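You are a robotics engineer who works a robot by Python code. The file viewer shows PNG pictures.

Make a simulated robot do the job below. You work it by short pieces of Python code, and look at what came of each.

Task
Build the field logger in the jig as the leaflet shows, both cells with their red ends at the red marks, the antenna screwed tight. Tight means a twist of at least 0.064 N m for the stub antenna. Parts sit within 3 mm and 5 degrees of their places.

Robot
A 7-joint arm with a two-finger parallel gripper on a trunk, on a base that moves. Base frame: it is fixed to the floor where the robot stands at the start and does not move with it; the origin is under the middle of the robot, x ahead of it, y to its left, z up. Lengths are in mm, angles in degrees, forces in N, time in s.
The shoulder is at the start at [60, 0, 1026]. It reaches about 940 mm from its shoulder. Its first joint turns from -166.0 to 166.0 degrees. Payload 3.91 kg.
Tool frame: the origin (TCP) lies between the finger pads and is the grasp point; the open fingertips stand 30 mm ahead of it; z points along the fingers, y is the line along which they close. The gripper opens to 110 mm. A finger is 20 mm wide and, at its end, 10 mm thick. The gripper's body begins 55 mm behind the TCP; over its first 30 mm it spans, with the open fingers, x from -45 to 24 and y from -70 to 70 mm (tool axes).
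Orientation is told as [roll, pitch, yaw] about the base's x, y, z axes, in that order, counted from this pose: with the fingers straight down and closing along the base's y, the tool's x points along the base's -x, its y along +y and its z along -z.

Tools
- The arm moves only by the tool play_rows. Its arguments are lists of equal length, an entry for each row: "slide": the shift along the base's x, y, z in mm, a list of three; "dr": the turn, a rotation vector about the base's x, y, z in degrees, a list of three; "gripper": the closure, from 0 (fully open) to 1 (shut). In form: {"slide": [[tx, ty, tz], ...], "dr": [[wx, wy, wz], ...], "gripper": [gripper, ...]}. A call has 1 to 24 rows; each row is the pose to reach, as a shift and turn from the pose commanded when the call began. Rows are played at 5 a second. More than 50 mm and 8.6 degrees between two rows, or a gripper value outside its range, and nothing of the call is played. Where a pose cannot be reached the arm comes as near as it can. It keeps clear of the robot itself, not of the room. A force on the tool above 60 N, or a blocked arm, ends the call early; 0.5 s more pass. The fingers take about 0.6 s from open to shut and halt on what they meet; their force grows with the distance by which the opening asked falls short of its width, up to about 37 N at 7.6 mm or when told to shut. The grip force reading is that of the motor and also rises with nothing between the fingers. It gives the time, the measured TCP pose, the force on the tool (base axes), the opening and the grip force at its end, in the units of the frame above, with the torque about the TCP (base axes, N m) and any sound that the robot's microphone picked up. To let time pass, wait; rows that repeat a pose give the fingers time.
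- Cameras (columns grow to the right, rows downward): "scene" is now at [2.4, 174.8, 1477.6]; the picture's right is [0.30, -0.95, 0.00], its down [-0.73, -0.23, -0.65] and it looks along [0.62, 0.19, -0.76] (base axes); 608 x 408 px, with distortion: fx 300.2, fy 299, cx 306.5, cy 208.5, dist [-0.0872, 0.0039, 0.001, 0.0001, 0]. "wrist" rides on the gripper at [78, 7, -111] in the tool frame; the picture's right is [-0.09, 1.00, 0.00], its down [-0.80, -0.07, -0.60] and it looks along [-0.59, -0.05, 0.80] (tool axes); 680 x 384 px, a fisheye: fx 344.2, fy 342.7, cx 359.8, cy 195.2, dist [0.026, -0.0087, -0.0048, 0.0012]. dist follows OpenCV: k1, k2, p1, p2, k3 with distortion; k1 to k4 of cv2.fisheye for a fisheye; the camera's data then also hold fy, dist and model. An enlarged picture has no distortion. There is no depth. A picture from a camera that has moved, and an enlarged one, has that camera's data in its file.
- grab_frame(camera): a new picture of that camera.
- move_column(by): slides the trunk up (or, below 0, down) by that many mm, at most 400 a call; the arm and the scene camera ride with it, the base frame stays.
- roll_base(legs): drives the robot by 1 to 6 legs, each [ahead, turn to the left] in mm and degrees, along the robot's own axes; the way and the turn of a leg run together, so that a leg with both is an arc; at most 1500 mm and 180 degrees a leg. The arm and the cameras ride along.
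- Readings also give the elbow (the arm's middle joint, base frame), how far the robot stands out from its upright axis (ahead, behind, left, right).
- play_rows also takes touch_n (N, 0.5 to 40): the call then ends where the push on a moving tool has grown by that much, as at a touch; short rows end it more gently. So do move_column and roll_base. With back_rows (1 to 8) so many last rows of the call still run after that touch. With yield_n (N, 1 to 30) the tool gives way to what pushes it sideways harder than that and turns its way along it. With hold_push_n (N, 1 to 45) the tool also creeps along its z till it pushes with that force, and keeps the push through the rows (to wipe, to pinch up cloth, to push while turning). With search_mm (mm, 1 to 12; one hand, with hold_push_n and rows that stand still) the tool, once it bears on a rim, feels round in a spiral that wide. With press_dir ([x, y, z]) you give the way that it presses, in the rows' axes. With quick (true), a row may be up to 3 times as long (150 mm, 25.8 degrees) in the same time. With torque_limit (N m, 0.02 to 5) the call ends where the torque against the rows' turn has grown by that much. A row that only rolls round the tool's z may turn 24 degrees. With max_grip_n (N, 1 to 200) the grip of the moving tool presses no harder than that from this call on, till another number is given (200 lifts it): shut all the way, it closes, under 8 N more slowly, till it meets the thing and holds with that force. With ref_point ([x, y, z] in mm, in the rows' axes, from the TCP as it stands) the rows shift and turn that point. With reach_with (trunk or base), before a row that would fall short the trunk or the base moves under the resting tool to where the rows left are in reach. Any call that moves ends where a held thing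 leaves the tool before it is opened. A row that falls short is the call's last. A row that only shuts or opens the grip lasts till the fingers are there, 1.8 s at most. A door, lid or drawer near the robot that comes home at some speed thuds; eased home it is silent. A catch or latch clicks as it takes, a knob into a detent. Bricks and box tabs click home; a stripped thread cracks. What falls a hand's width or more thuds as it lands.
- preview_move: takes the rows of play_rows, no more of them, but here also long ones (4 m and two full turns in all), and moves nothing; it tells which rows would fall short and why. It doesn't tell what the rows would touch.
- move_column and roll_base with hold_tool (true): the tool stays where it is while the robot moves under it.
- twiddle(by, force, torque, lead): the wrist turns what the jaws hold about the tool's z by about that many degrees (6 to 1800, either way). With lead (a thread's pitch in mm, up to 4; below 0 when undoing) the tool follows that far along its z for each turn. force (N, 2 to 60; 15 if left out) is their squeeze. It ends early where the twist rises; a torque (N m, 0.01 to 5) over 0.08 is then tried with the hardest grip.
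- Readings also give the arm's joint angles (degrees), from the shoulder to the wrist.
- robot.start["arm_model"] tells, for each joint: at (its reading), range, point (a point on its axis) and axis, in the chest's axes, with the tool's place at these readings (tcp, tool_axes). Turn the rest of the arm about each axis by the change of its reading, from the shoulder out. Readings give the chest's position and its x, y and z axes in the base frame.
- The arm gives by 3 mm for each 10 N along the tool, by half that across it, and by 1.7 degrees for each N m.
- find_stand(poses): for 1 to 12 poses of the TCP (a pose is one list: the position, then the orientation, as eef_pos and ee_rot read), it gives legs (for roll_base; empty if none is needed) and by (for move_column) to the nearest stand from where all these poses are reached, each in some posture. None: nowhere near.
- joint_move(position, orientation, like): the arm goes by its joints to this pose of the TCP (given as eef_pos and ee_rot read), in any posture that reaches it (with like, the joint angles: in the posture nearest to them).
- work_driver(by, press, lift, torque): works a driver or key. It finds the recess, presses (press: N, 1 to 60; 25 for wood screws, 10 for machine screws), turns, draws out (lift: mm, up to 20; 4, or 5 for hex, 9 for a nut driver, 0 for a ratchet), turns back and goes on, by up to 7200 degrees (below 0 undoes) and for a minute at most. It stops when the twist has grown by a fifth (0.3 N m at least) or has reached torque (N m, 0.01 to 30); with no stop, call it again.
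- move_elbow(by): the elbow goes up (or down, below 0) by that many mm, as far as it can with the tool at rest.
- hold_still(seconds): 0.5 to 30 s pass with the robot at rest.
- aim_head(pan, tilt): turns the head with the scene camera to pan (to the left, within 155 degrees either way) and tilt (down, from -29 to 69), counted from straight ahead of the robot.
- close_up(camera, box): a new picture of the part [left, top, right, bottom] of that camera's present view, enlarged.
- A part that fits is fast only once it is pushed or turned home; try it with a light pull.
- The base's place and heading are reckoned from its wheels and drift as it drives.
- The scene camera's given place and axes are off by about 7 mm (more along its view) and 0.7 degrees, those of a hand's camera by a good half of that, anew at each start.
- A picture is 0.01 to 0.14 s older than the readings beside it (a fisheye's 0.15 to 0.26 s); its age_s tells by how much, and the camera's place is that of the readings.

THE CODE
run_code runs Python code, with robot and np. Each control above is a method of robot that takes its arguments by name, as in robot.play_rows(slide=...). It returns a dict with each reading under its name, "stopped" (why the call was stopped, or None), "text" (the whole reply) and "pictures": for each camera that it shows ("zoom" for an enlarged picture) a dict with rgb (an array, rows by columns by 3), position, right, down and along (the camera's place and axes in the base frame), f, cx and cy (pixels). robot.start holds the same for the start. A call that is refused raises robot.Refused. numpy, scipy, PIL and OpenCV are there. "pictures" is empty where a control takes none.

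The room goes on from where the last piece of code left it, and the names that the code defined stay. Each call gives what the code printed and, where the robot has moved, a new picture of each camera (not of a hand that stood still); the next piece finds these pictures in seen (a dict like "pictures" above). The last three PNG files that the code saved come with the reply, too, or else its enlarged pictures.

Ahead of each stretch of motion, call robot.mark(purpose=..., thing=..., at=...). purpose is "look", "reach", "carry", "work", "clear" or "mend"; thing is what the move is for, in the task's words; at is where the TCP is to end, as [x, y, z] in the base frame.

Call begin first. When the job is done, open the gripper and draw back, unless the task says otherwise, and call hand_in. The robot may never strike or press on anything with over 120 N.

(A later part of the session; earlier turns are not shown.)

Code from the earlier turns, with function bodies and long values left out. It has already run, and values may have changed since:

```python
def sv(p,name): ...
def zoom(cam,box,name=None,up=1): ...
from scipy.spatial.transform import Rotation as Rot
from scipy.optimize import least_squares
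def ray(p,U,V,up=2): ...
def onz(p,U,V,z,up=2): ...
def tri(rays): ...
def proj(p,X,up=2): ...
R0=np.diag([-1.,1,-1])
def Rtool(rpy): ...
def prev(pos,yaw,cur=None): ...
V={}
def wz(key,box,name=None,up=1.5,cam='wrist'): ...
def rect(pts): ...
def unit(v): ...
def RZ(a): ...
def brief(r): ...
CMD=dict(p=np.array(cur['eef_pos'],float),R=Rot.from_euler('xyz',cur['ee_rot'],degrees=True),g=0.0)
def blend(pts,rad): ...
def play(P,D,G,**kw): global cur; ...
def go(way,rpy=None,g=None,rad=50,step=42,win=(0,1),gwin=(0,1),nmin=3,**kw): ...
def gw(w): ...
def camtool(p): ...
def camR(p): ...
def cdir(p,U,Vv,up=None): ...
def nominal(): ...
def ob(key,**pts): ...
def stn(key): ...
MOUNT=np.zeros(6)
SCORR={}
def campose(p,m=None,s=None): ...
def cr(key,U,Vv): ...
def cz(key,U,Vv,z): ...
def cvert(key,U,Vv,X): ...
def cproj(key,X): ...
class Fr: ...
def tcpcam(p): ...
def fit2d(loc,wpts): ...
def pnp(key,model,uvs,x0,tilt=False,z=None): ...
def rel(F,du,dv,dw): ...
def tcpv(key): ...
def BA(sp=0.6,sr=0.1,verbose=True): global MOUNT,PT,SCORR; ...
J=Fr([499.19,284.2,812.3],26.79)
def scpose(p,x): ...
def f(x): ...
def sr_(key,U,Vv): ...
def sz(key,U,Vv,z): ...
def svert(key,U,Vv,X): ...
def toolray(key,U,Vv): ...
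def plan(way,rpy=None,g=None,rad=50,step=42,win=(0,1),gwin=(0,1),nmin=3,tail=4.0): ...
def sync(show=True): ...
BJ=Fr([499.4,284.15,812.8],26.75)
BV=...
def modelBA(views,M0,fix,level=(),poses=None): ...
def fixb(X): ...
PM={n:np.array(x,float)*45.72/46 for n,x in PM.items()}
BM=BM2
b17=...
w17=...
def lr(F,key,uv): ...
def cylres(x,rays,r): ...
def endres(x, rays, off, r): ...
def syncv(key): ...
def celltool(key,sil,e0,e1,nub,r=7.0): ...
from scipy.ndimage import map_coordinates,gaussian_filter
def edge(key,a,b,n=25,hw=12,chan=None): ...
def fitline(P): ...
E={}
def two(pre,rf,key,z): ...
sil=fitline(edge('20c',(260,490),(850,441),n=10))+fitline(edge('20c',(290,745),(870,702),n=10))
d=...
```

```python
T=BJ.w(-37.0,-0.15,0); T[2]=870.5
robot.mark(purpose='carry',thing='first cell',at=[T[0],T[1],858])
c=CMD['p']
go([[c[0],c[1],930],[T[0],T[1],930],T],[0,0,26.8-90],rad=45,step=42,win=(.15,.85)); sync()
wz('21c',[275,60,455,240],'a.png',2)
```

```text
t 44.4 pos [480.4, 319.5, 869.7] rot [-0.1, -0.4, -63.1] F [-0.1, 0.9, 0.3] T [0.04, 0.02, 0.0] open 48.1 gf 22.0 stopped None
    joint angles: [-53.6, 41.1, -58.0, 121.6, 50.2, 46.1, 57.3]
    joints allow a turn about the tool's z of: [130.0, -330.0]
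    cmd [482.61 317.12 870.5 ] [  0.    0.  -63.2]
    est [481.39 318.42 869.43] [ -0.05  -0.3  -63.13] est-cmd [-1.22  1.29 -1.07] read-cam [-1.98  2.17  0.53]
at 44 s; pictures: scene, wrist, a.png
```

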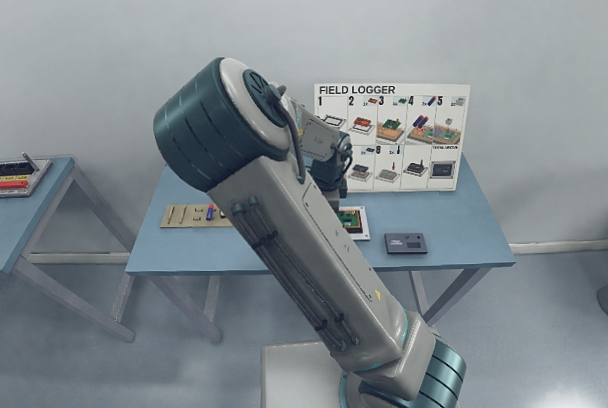

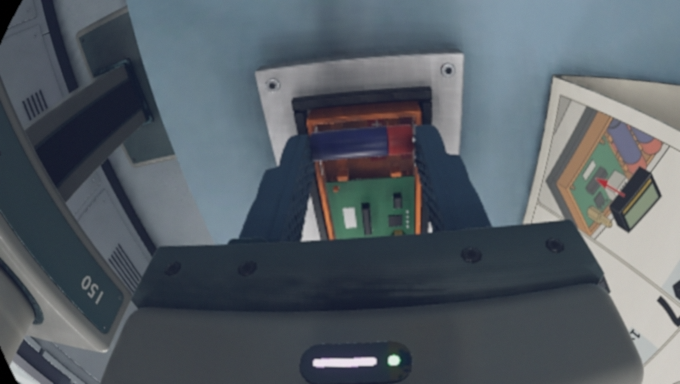

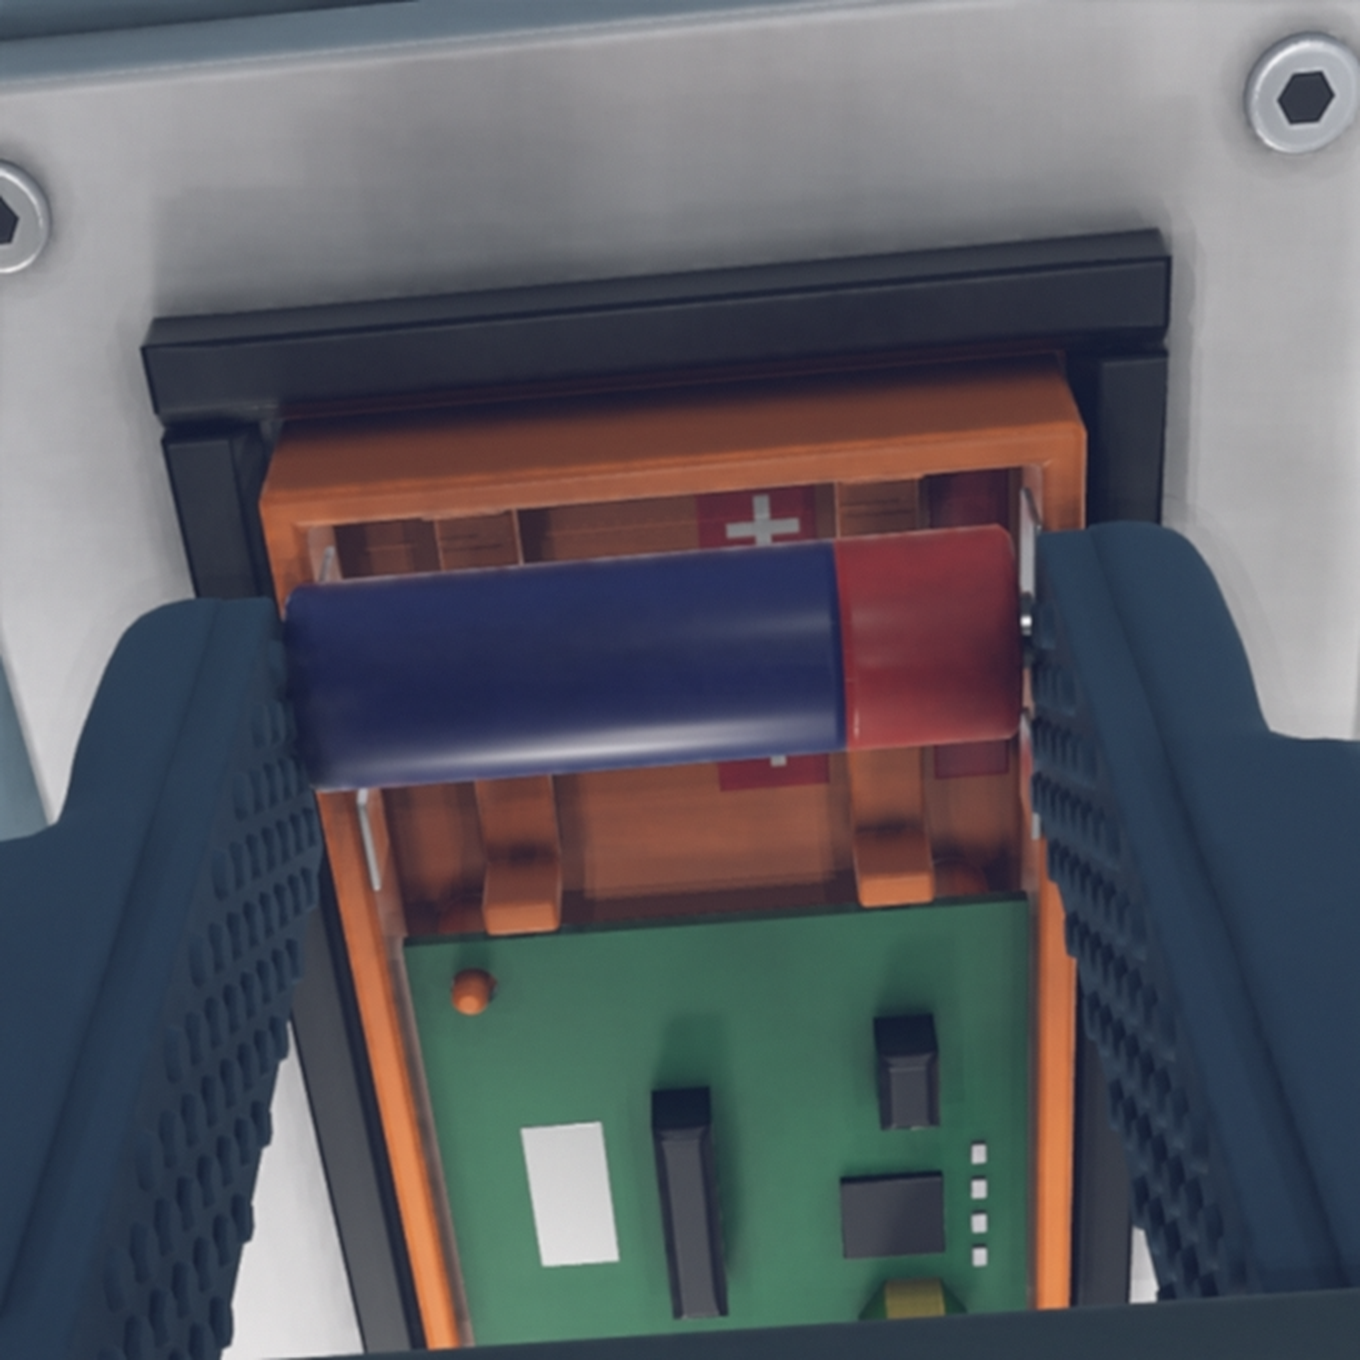

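```python
AM=dict(BM)
PinB=Fr([18.82,-0.65,12.8],90-0.29)
for n,x in PM.items(): AM['P'+n]=PinB.w(*x)
uv=dict(bNL=(258,500),bFL=(1087,431),pL=(762,526),pegL=(471,996),PNL=(403,942),PFL=(1027,900),PlNL=(521,1129),PlFL=(601,1122),PlFR=(619,1261),PlNR=(541,1267))
FB=pnp('21c',AM,uv,[499,284,812,27]); FB2=pnp('21c',AM,uv,[499,284,812,27],True)
def toolin(F,key,x):
    t,R=tcpv(key); return F.loc(t+R.as_matrix()@R0@np.array(x,float))
for F in (FB,FB2): print('tip',toolin(F,'21c',[0,0,30]),'cell',toolin(F,'21c',[1.6,-24.5,31.5]),toolin(F,'21c',[1.5,24.8,31.5]),tcpv('21c')[1].as_euler('xyz',degrees=True)[2]+90-F.yaw)
sil=fitline(edge('21c',(400,578),(800,545),n=6,hw=8))+fitline(edge('21c',(400,784),(700,759),n=6,hw=8))
celltool('21c',sil,(287,670),(1022,630),(1034,625),6.88)
```

```text
pnp 21c [501.71 282.81 809.48  27.01] res [0.68 0.81 0.11 0.39 0.77 0.55 0.12 0.15 0.11 0.18]
pnp 21c [501.54 283.6  810.37  27.2    1.09  -0.21] res [0.32 0.57 0.14 0.32 0.8  0.61 0.16 0.11 0.28 0.4 ]
tip [-39.43  -1.54  29.69] cell [-41.09 -26.03  28.18] [-40.85  23.27  28.19] -0.16517440385146287
tip [-39.09  -1.28  28.22] cell [-40.81 -25.78  26.98] [-40.41  23.51  26.4 ] -0.34551141226862825
axis x,z [ 3.3  28.68] yaw -0.1350499446718559 ends [-23.67  23.22  24.47] len 46.8922936041092 48.13412667888487 res [-0.03  0.03 -0.04  0.04]
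at 44 s; pictures: none, as the robot has not moved
```

```python
BV['17b']=dict(b17,pegL=(774,504),pegR=(245,538))
BV['17c']={'P'+n:u for n,u in w17.items()}
BV['21c']=dict(uv,cNR=(370,843),PhexNb=None); BV['21c'].pop('PhexNb')
BV['21c'].update(Ph2FR=(939,1126),Ph2NR=(883,1130),Ph1NR=(673,1318),Ph1FR=(727,1315))
def asmBA(views,M0,pb0,sig=0.12):
    names=sorted({n for v in views.values() for n in v if n[0]!='P'}); sts=sorted({stn(k) for k in views},key=int)
    import io,contextlib
    P0={}
    for s in sts:
        k=[k for k in views if stn(k)==s][0]; uv={n:u for n,u in views[k].items() if n in M0}
        o,d=cr(k,*list(uv.values())[0]); g=o+d*(812-o[2])/d[2]
        with contextlib.redirect_stdout(io.StringIO()): F=pnp(k,M0,uv,[g[0],g[1],810,35])
        o,R=campose(V[k],MOUNT,SCORR.get(s)); P0[s]=(F.loc(o),F.M.T@R)
    D={(k,n):cdir(V[k],*views[k][n]) for k in views for n in views[k]}
    def un(x):
        X=dict(zip(names,x[5+6*len(sts):].reshape(-1,3))); F=Fr(x[:3],90+x[3])
        for n,p in PM.items(): X['P'+n]=F.w(*(np.array(p)*x[4]))
        return X
    def f(x,det=False):
        X=un(x); res=[]; C={}; dd={}
        for i,s_ in enumerate(sts):
            s=x[5+6*i:11+6*i]; C[s_]=(P0[s_][0]+s[:3],Rot.from_rotvec(s[3:],degrees=True).as_matrix()@P0[s_][1]); res.append(s[3:5]/sig)
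        for (k,n),d in D.items():
            o,R=C[stn(k)]; e=(unit(R.T@(X[n]-o))-d)/(0.001 if n[0]=='b' else 0.0005); res.append(e); dd[k,n]=round(float(np.linalg.norm(e)),1)
        res.append(fixb(X)); res.append([(x[4]-1)/0.004])
        for L in [['bFL','bFR','bNR','bNL'],['pR','pL'],['postFL','postFR','sL','sR'],['pegL','pegR'],['cNL','cNR','cFL','cFR']]:
            z=np.array([X[n][2] for n in L]); res.append((z-z.mean())/0.05)
        return dd if det else np.concatenate(res)
    s=least_squares(f,np.r_[pb0,np.zeros(6*len(sts)),np.ravel([M0[n] for n in names])],loss='soft_l1',f_scale=2,x_scale='jac',max_nfev=30)
    print('cost',s.cost,'board',s.x[:5],'bad',{k:v for k,v in f(s.x,True).items() if v>2.2})
    return un(s.x)
AM2=asmBA(BV,AM,[18.8,-0.5,12.5,-0.3,1])
for n in BM: print(n,AM2[n])
FB=pnp('21c',AM2,BV['21c'],[499,284,812,27])
for c_ in ([1.6,31.5],[2.4,30]): print('tip',toolin(FB,'21c',[0,0,30]),'cell',toolin(FB,'21c',[c_[0],-24.5,c_[1]]),toolin(FB,'21c',[c_[0]-.1,24.8,c_[1]]),tcpv('21c')[1].as_euler('xyz',degrees=True)[2]+90-FB.yaw)
```

```text
cost 76.29603148922374 board [18.71  0.16 11.69  0.07  1.01] bad {('3base', 'postFL'): 2.5, ('3base', 'pegL'): 2.4, ('3base', 'pegR'): 2.8, ('3base', 'sL'): 3.3, ('17b', 'bNR'): 3.9, ('21c', 'PNL'): 5.5, ('21c', 'Ph2NR'): 2.3}
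bFL [-49.78  28.75  14.51]
bFR [49.66 28.6  14.49]
bNL [-49.67 -28.75  14.5 ]
bNR [ 49.79 -28.6   14.49]
cFL [-38.57  25.78  14.29]
cFR [-20.42  25.87  14.29]
cNL [-38.67 -25.51  14.29]
cNR [-20.44 -25.53  14.28]
pL [-38.8    6.39   2.98]
pR [-20.63   6.43   2.98]
pegL [ -4.3  -19.88  13.13]
pegR [ 41.63 -19.87  13.17]
postFL [-4.55 19.77  9.85]
postFR [41.29 19.7   9.83]
sL [ -4.53 -20.22   9.84]
sR [ 41.33 -20.09   9.83]
pnp 21c [501.13 282.91 811.1   26.57] res [0.26 0.28 0.17 0.14 0.55 0.18 0.15 0.03 0.09 0.19 0.06 0.1  0.25 0.08 0.08]
tip [-39.07  -1.37  28.07] cell [-40.54 -25.88  26.56] [-40.68  23.42  26.57] 0.28050343222755814
tip [-39.07  -1.37  28.07] cell [-41.35 -25.89  28.06] [-41.49  23.41  28.07] 0.28050343222755814
at 44 s; pictures: none, as the robot has not moved
```

```python
AM=AM2
d=rel(J,2.1,1.4,0)
play([d*0.6+[0,0,-1.3],d+[0,0,-2.8],d+[0,0,-3.6]],[[0,0,-.1]]*3,[1]*3); sync()
wz('22c',[275,60,455,240],'a.png',2)
```

```text
t 45.3 pos [482.4, 318.7, 865.0] rot [-0.1, -0.3, -63.1] F [0.2, 0.9, 0.3] T [-0.01, 0.01, 0.01] open 48.1 gf 21.3 stopped None
    joint angles: [-52.8, 41.4, -57.4, 121.5, 50.7, 45.8, 56.7]
    joints allow a turn about the tool's z of: [130.0, -330.0]
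    cmd [483.59 317.17 865.83] [ -0.05  -0.3  -63.23]
    est [483.82 318.1  865.29] [ -0.03  -0.22 -63.09] est-cmd [ 0.24  0.93 -0.55] read-cam [-2.85  1.19 -0.57]
at 45 s; pictures: scene, wrist, a.png
```

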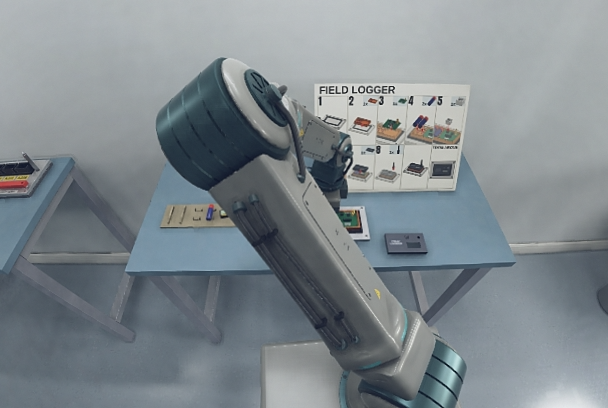

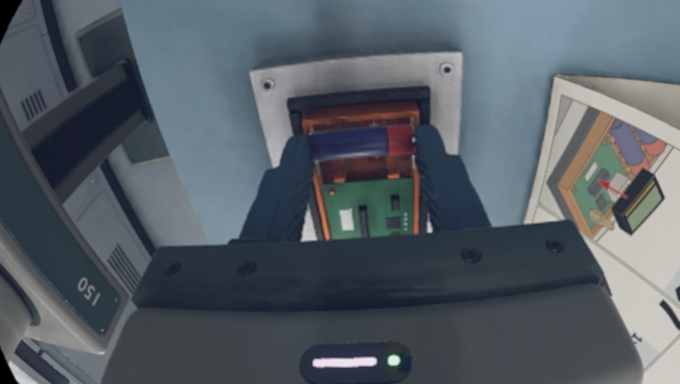

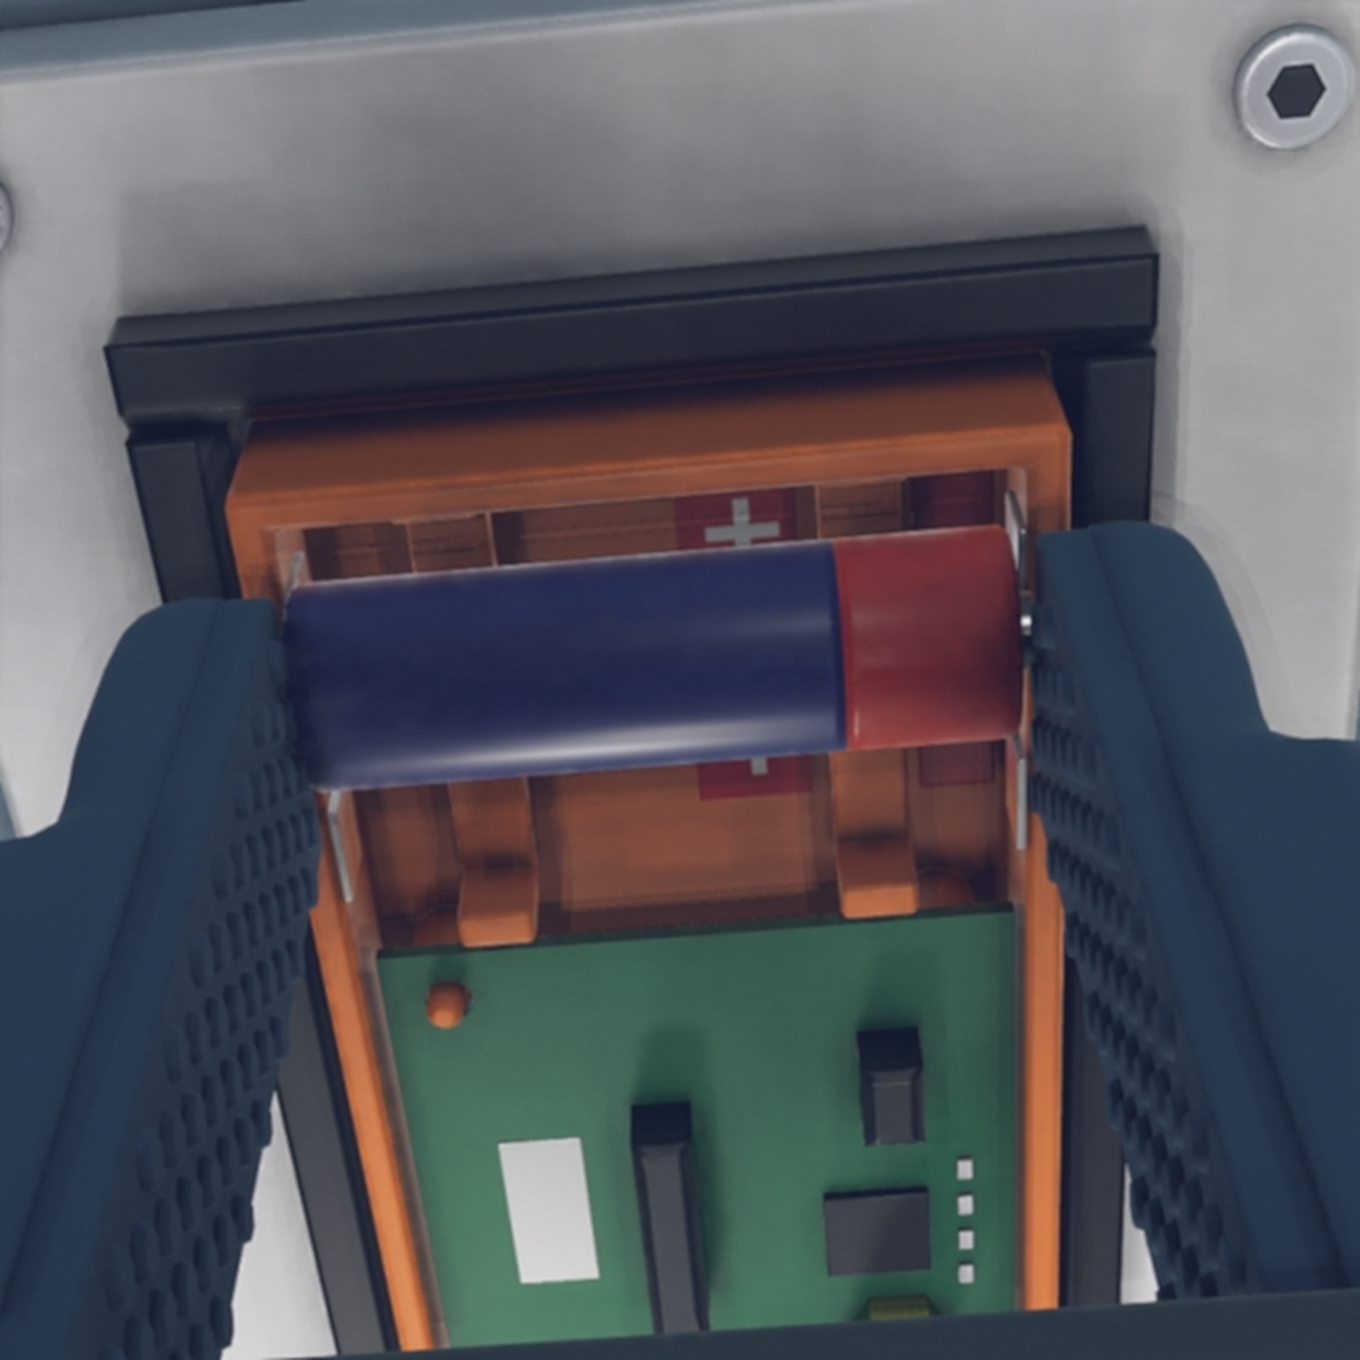

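```python
uv22=dict(bNL=(224,504),bFL=(1071,431),pL=(742,532),pegL=(445,1010),PFL=(1014,912),PlNL=(498,1144),PlFL=(580,1138),PlFR=(599,1278),PlNR=(520,1284),cNR=(341,854),cFR=(1022,804),Ph2FR=(923,1140),Ph2NR=(866,1144))
FB=pnp('22c',AM,uv22,[499,284,812,27])
def cellrep(FB,key):
    for c_ in ([1.6,31.5],[2.4,30]): print('tip',toolin(FB,key,[0,0,30]),'cell',toolin(FB,key,[c_[0],-24.5,c_[1]]),toolin(FB,key,[c_[0]-.1,24.8,c_[1]]),tcpv(key)[1].as_euler('xyz',degrees=True)[2]+90-FB.yaw)
cellrep(FB,'22c')
```

```text
pnp 22c [501.91 283.79 811.18  26.73] res [0.16 0.18 0.02 0.16 0.16 0.08 0.07 0.05 0.13 0.1  0.14 0.12 0.22]
tip [-37.54   0.3   24.39] cell [-39.06 -24.2   22.87] [-39.12  25.1   22.9 ] 0.19011957942092295
tip [-37.54   0.3   24.39] cell [-39.86 -24.21  24.37] [-39.92  25.09  24.4 ] 0.19011957942092295
at 45 s; pictures: none, as the robot has not moved
```

```python
d=rel(J,0.8,-0.3,0)
P_=[d+[0,0,-z] for z in (1,3,5.5,8,10,12,14)]
play(P_,np.zeros((7,3)),[1]*7,touch_n=5); sync()
wz('23c',[275,60,455,240],'a.png',2)
```

```text
t 46.9 pos [482.7, 317.3, 860.9] rot [-0.1, -0.2, -63.2] F [-0.6, 1.0, -1.1] T [-0.04, -0.01, 0.0] open 48.1 gf 21.8 stopped stopped in row 5: the force on the tool changed by as much as was asked; the commanded pose now lies on the row's line, as far along as the tool got
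    joint angles: [-52.2, 41.8, -56.6, 121.6, 51.2, 45.2, 56.2]
    joints allow a turn about the tool's z of: [130.0, -330.0]
    stopped in row 5: the force on the tool changed by as much as was asked; the commanded pose now lies on the row's line, as far along as the tool got
    cmd [482.7 317.3 860.9] [ -0.1  -0.2 -63.2]
    est [483.77 316.75 861.08] [ -0.02  -0.17 -63.16] est-cmd [ 1.07 -0.55  0.18] read-cam [-2.14  1.09 -0.37]
at 47 s; pictures: scene, wrist, a.png
```

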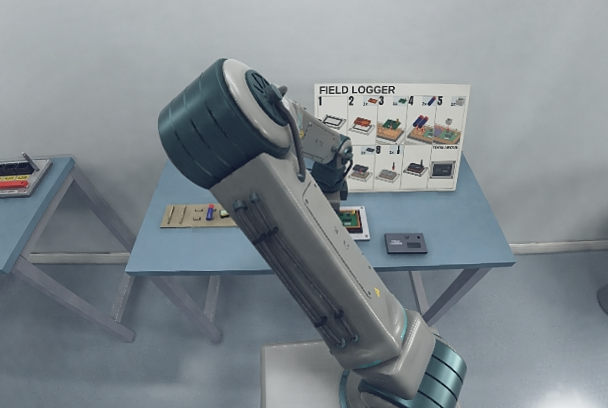

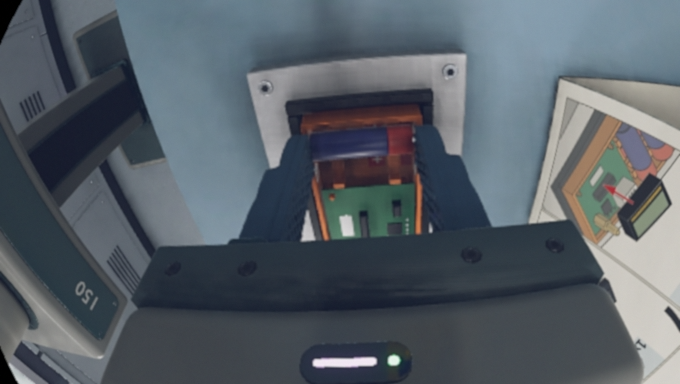

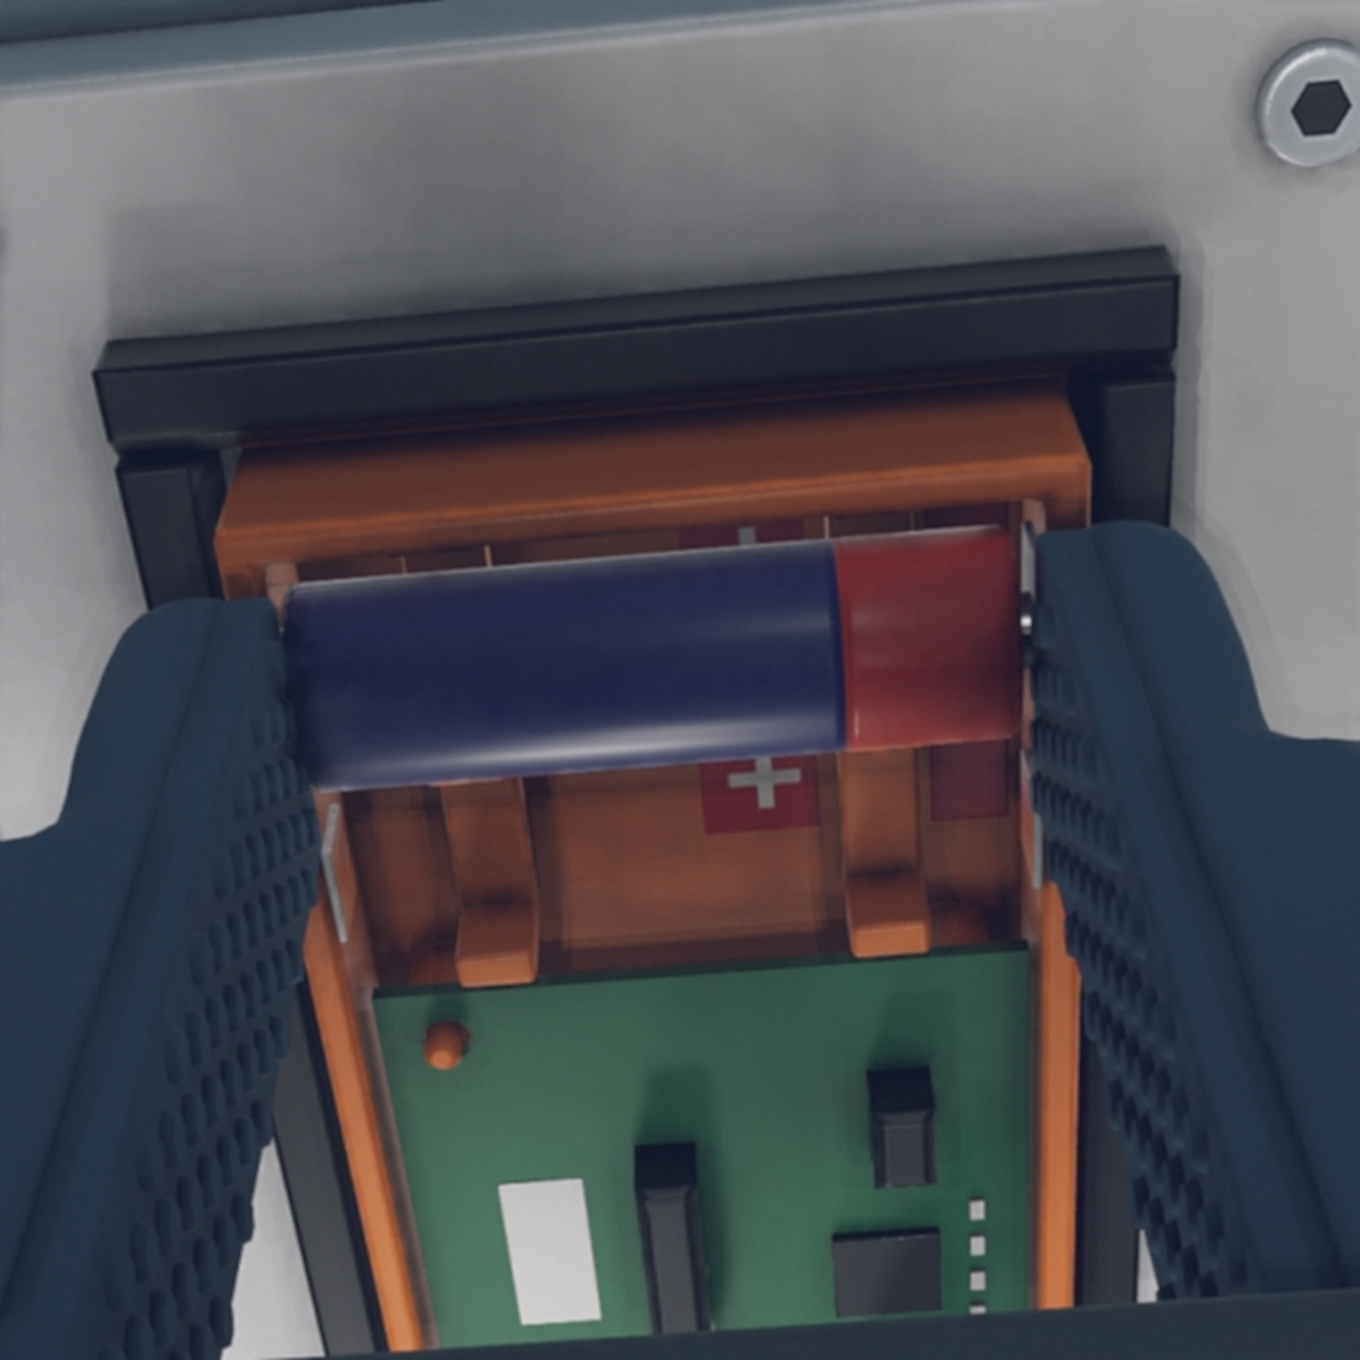

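```python
uv23=dict(bNL=(213,542),bFL=(1091,465),pR=(765,776),pegL=(444,1050),PFL=(1028,950),PlNL=(498,1185),PlFL=(583,1178),PlFR=(602,1320),PlNR=(521,1326),cNR=(334,896),Ph2FR=(936,1184),Ph2NR=(877,1188))
FB=pnp('23c',AM,uv23,[499,284,812,27]); cellrep(FB,'23c')
wz('23d',[392,112,432,152],'a.png',1.5); wz('23e',[295,120,335,160],'b.png',1.5)
```

```text
pnp 23c [501.67 282.93 812.71  26.77] res [0.52 0.48 0.24 0.24 0.19 0.05 0.16 0.11 0.17 0.28 0.03 0.28]
tip [-37.22  -0.01  18.56] cell [-38.77 -24.51  17.03] [-38.76  24.79  17.08] 0.10328786674760337
tip [-37.22  -0.01  18.56] cell [-39.58 -24.51  18.53] [-39.57  24.79  18.58] 0.10328786674760337
at 47 s; pictures: a.png, b.png
```

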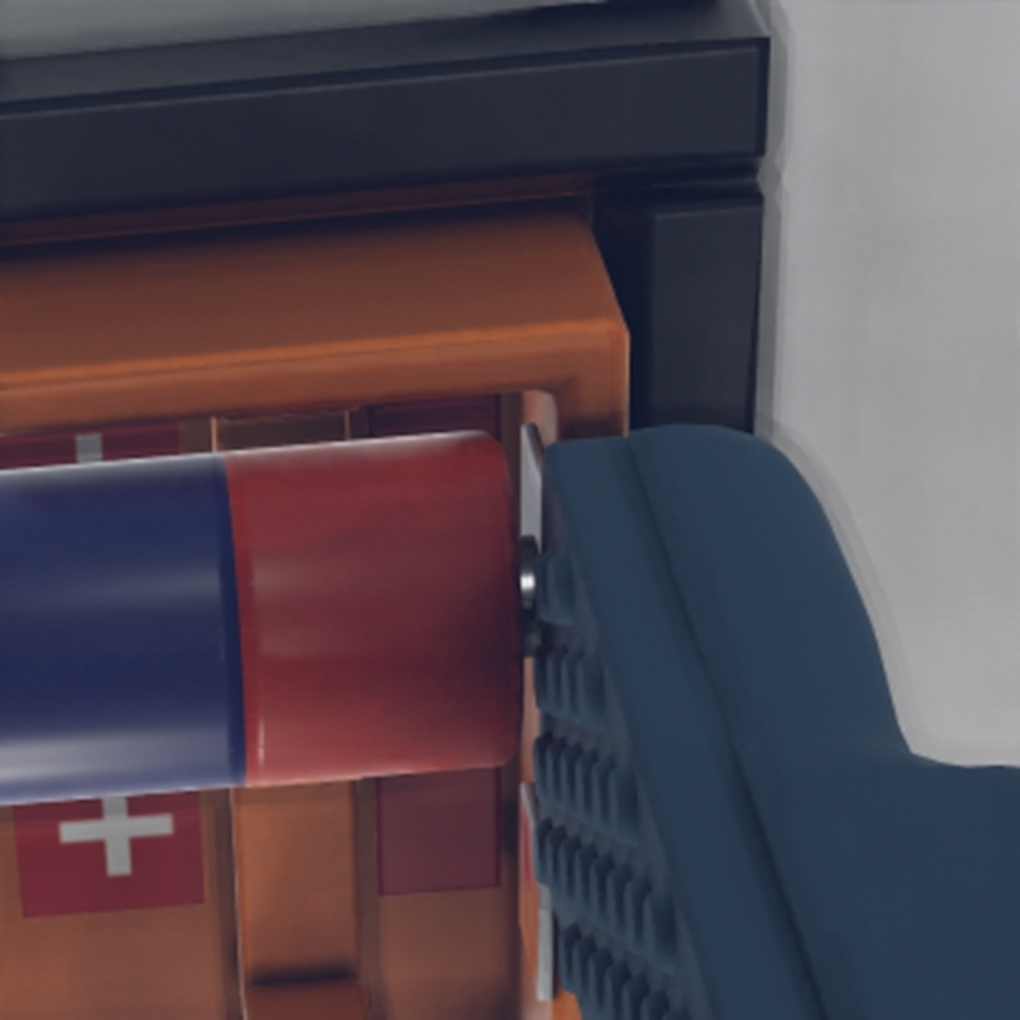

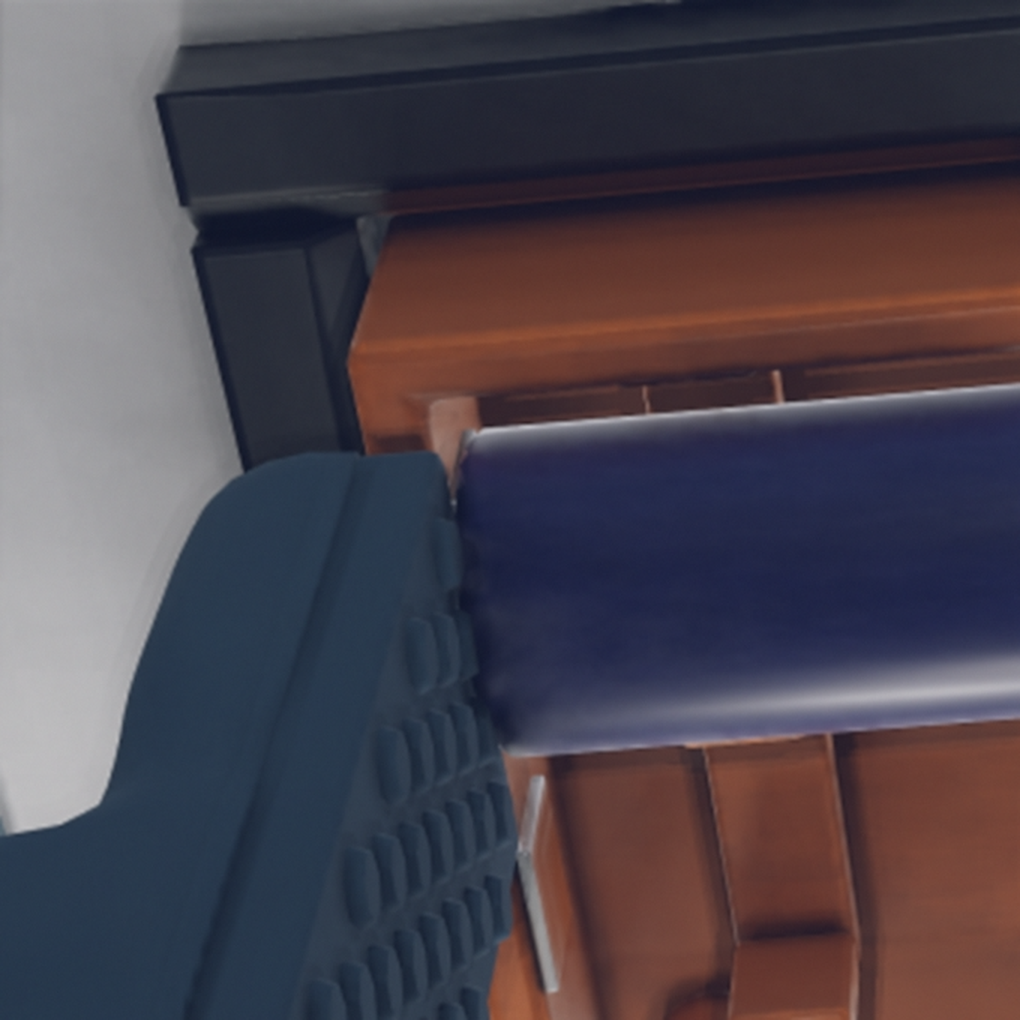

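```python
robot.mark(purpose='work',thing='first cell, pushed home',at=[483,317,857])
r=play(np.zeros((6,3)),np.zeros((6,3)),[1]*6,hold_push_n=12); sync()
def lever(r,rz=-30):
    F=np.array(r['contact_force']);T=np.array(r['wrist_torque'])*1000
    ry=(T[0]+rz*F[1])/F[2]; rx=(rz*F[0]-T[1])/F[2]; print('contact at (u,v) from TCP',J.M.T@np.array([rx,ry,0]),'F',J.M.T@F)
lever(r)
wz('24c',[275,60,455,240],'a.png',2)
```

```text
t 48.2 pos [482.7, 318.8, 856.3] rot [0.2, -0.3, -63.0] F [-0.2, -0.3, 11.1] T [0.02, 0.05, -0.01] open 48.1 gf 21.6 stopped None
    mean force: [-0.48, -0.34, 6.86]
    joint angles: [-51.6, 42.2, -55.9, 121.6, 51.8, 44.7, 55.7]
    joints allow a turn about the tool's z of: [130.0, -330.0]
    heard: snap
    cmd [482.7 318.8 856.3] [  0.2  -0.3 -63. ]
    est [483.25 318.37 856.16] [  0.09  -0.16 -63.06] est-cmd [ 0.55 -0.43 -0.14] read-cam [-1.11  0.86  0.29]
contact at (u,v) from TCP [-4.12 -2.36  0.  ] F [ 0.18 -0.31 11.1 ]
at 48 s; pictures: scene, wrist, a.png
```

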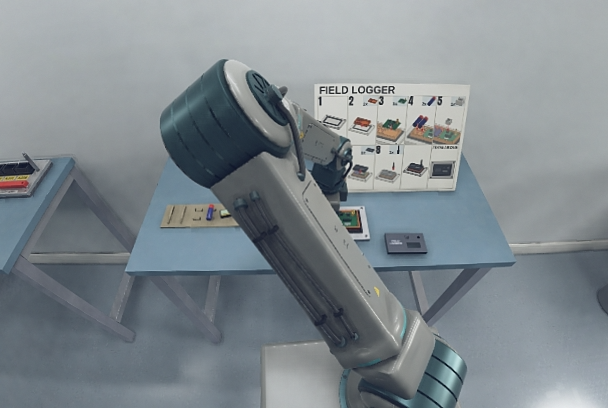

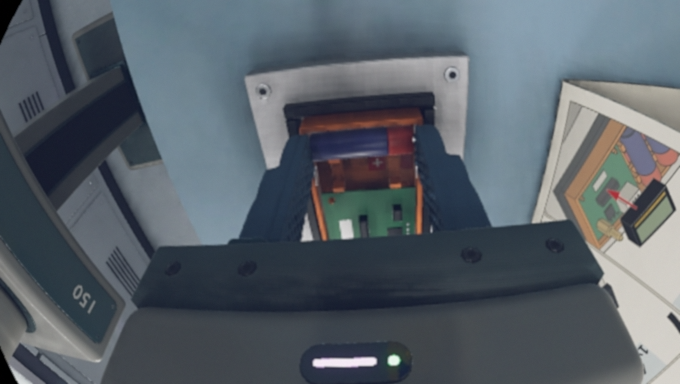

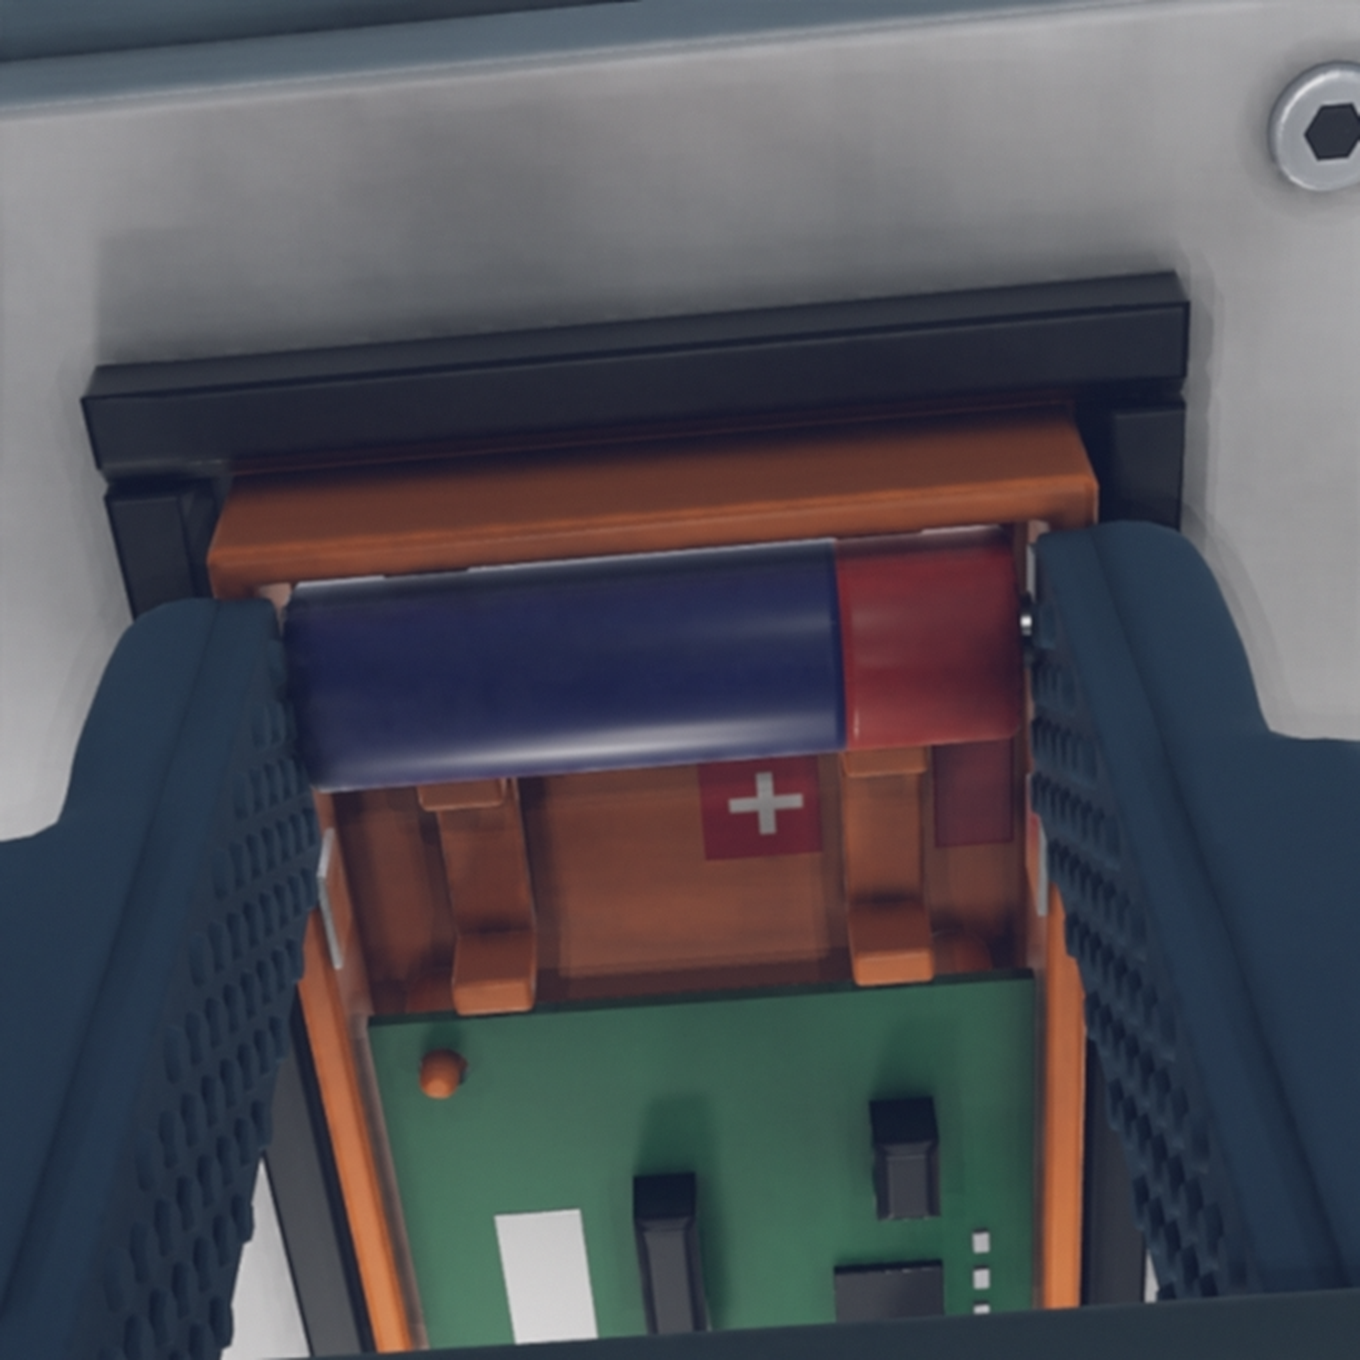

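```python
robot.mark(purpose='clear',thing='first cell',at=[483,318,858])
play([[0,0,4],[0,0,4]],np.zeros((2,3)),[1,gw(58)]); sync()
wz('25c',[275,60,455,240],'a.png',2)
```

```text
t 49.0 pos [482.1, 317.5, 856.2] rot [0.1, -0.3, -63.0] F [-0.8, -0.1, -0.2] T [-0.02, -0.04, -0.01] open 58.3 gf 0.2 stopped None
    joint angles: [-51.6, 42.0, -55.8, 121.9, 51.9, 44.5, 55.6]
    joints allow a turn about the tool's z of: [130.0, -330.0]
    cmd [483.25 318.37 860.16] [  0.09  -0.16 -63.06]
    est [483.39 316.   856.92] [  0.12  -0.21 -63.06] est-cmd [ 0.13 -2.37 -3.24] read-cam [-2.57  2.99 -1.44]
at 49 s; pictures: scene, wrist, a.png
```

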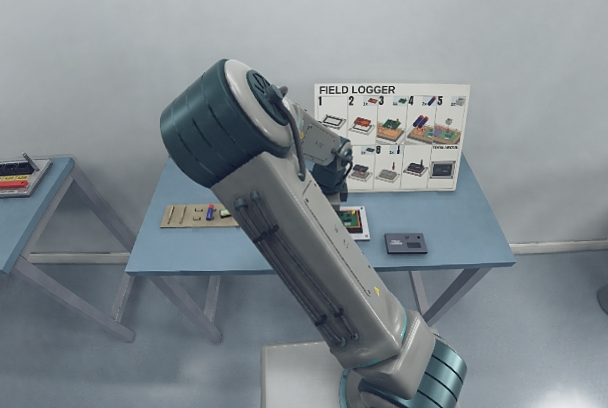

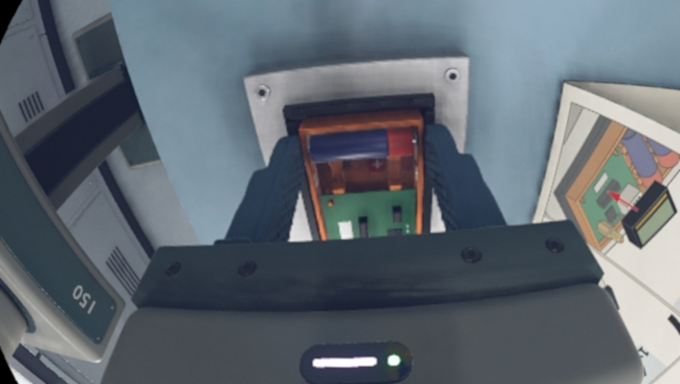

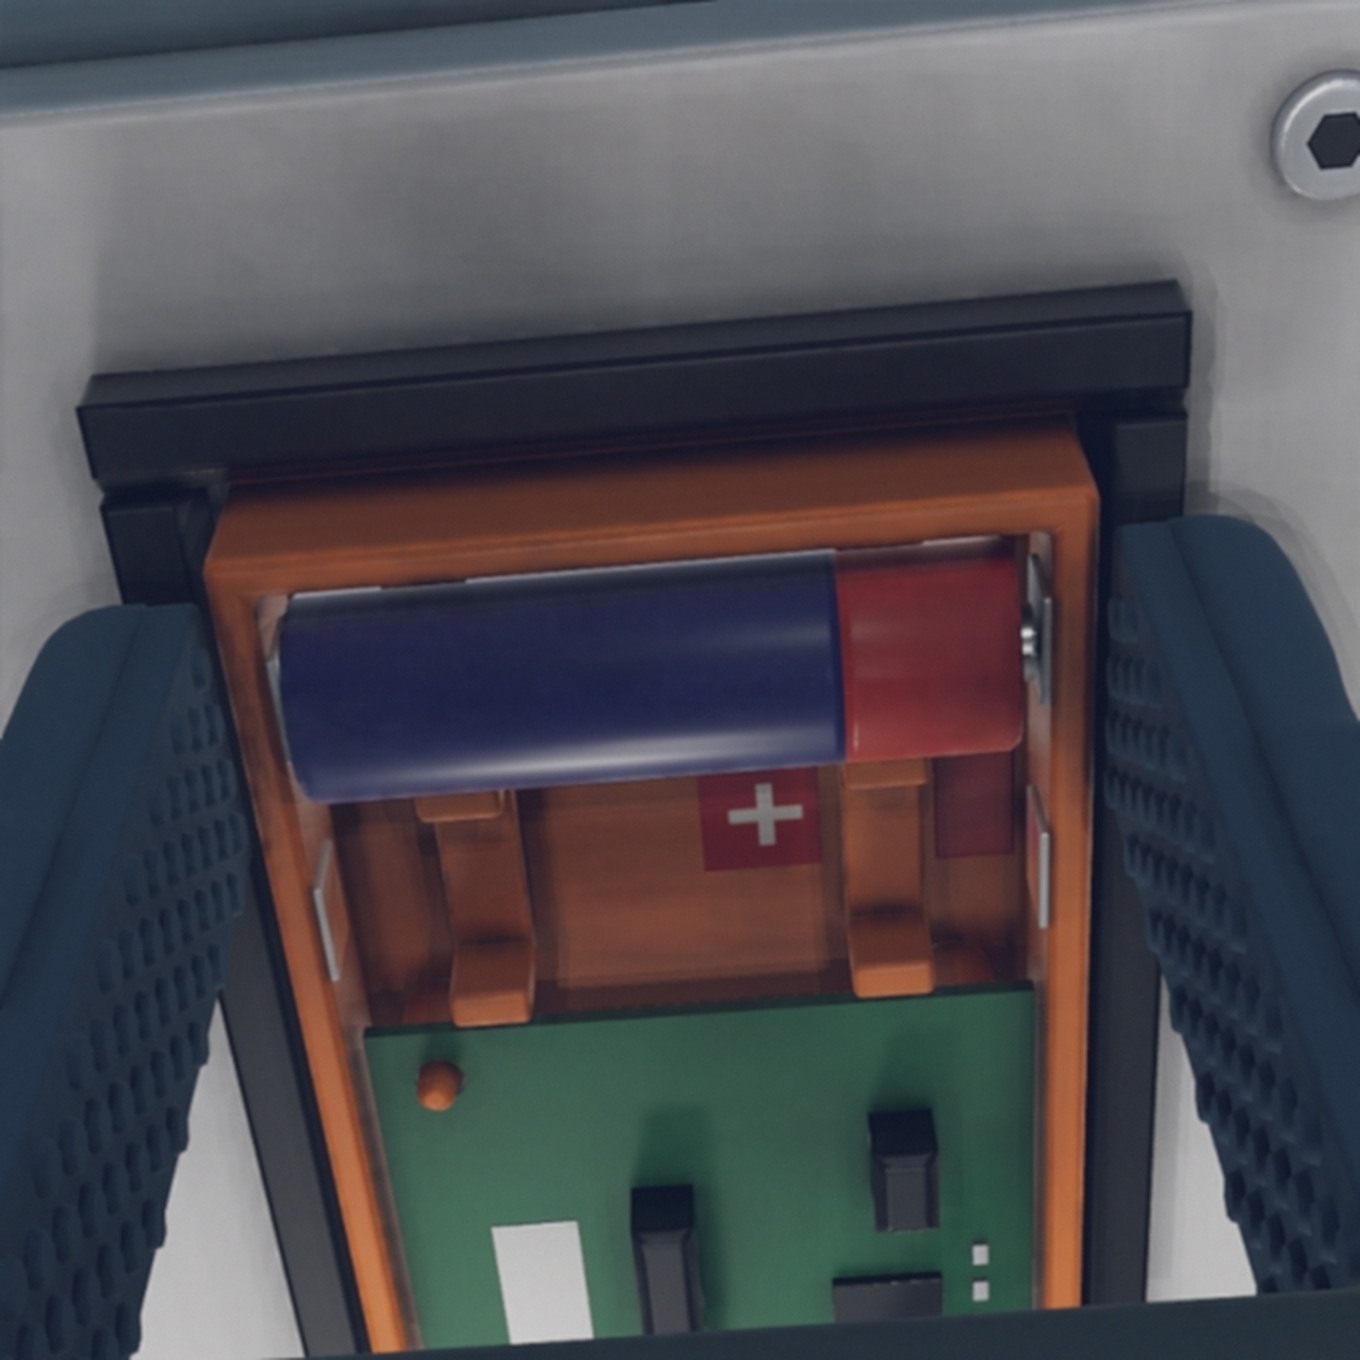

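```python
T=np.array([376.0,615.9,860.])
robot.mark(purpose='reach',thing='second cell',at=[376,616,849])
c=CMD['p']
go([[c[0],c[1],922],[T[0],T[1],922],T],[0,0,26.75-90],gw(58),rad=38,step=42); sync()
wz('26c',[290,85,440,205],'a.png',2)
wz('26s',[312,204,368,242],'b.png',2,'scene')
```

```text
t 52.0 pos [374.1, 619.8, 856.8] rot [0.1, -0.3, -63.0] F [0.0, 0.6, 0.1] T [-0.04, -0.02, 0.0] open 58.3 gf 0.0 stopped None
    joint angles: [-67.6, 60.4, -53.2, 81.0, 50.5, 64.0, 99.9]
    joints allow a turn about the tool's z of: [80.0, -340.0]
    cmd [376.  615.9 860. ] [  0.     0.   -63.25]
    est [375.72 618.52 857.64] [  0.08  -0.22 -63.03] est-cmd [-0.28  2.62 -2.36] read-cam [-3.24  2.56 -1.68]
at 52 s; pictures: scene, wrist, a.png, b.png
```

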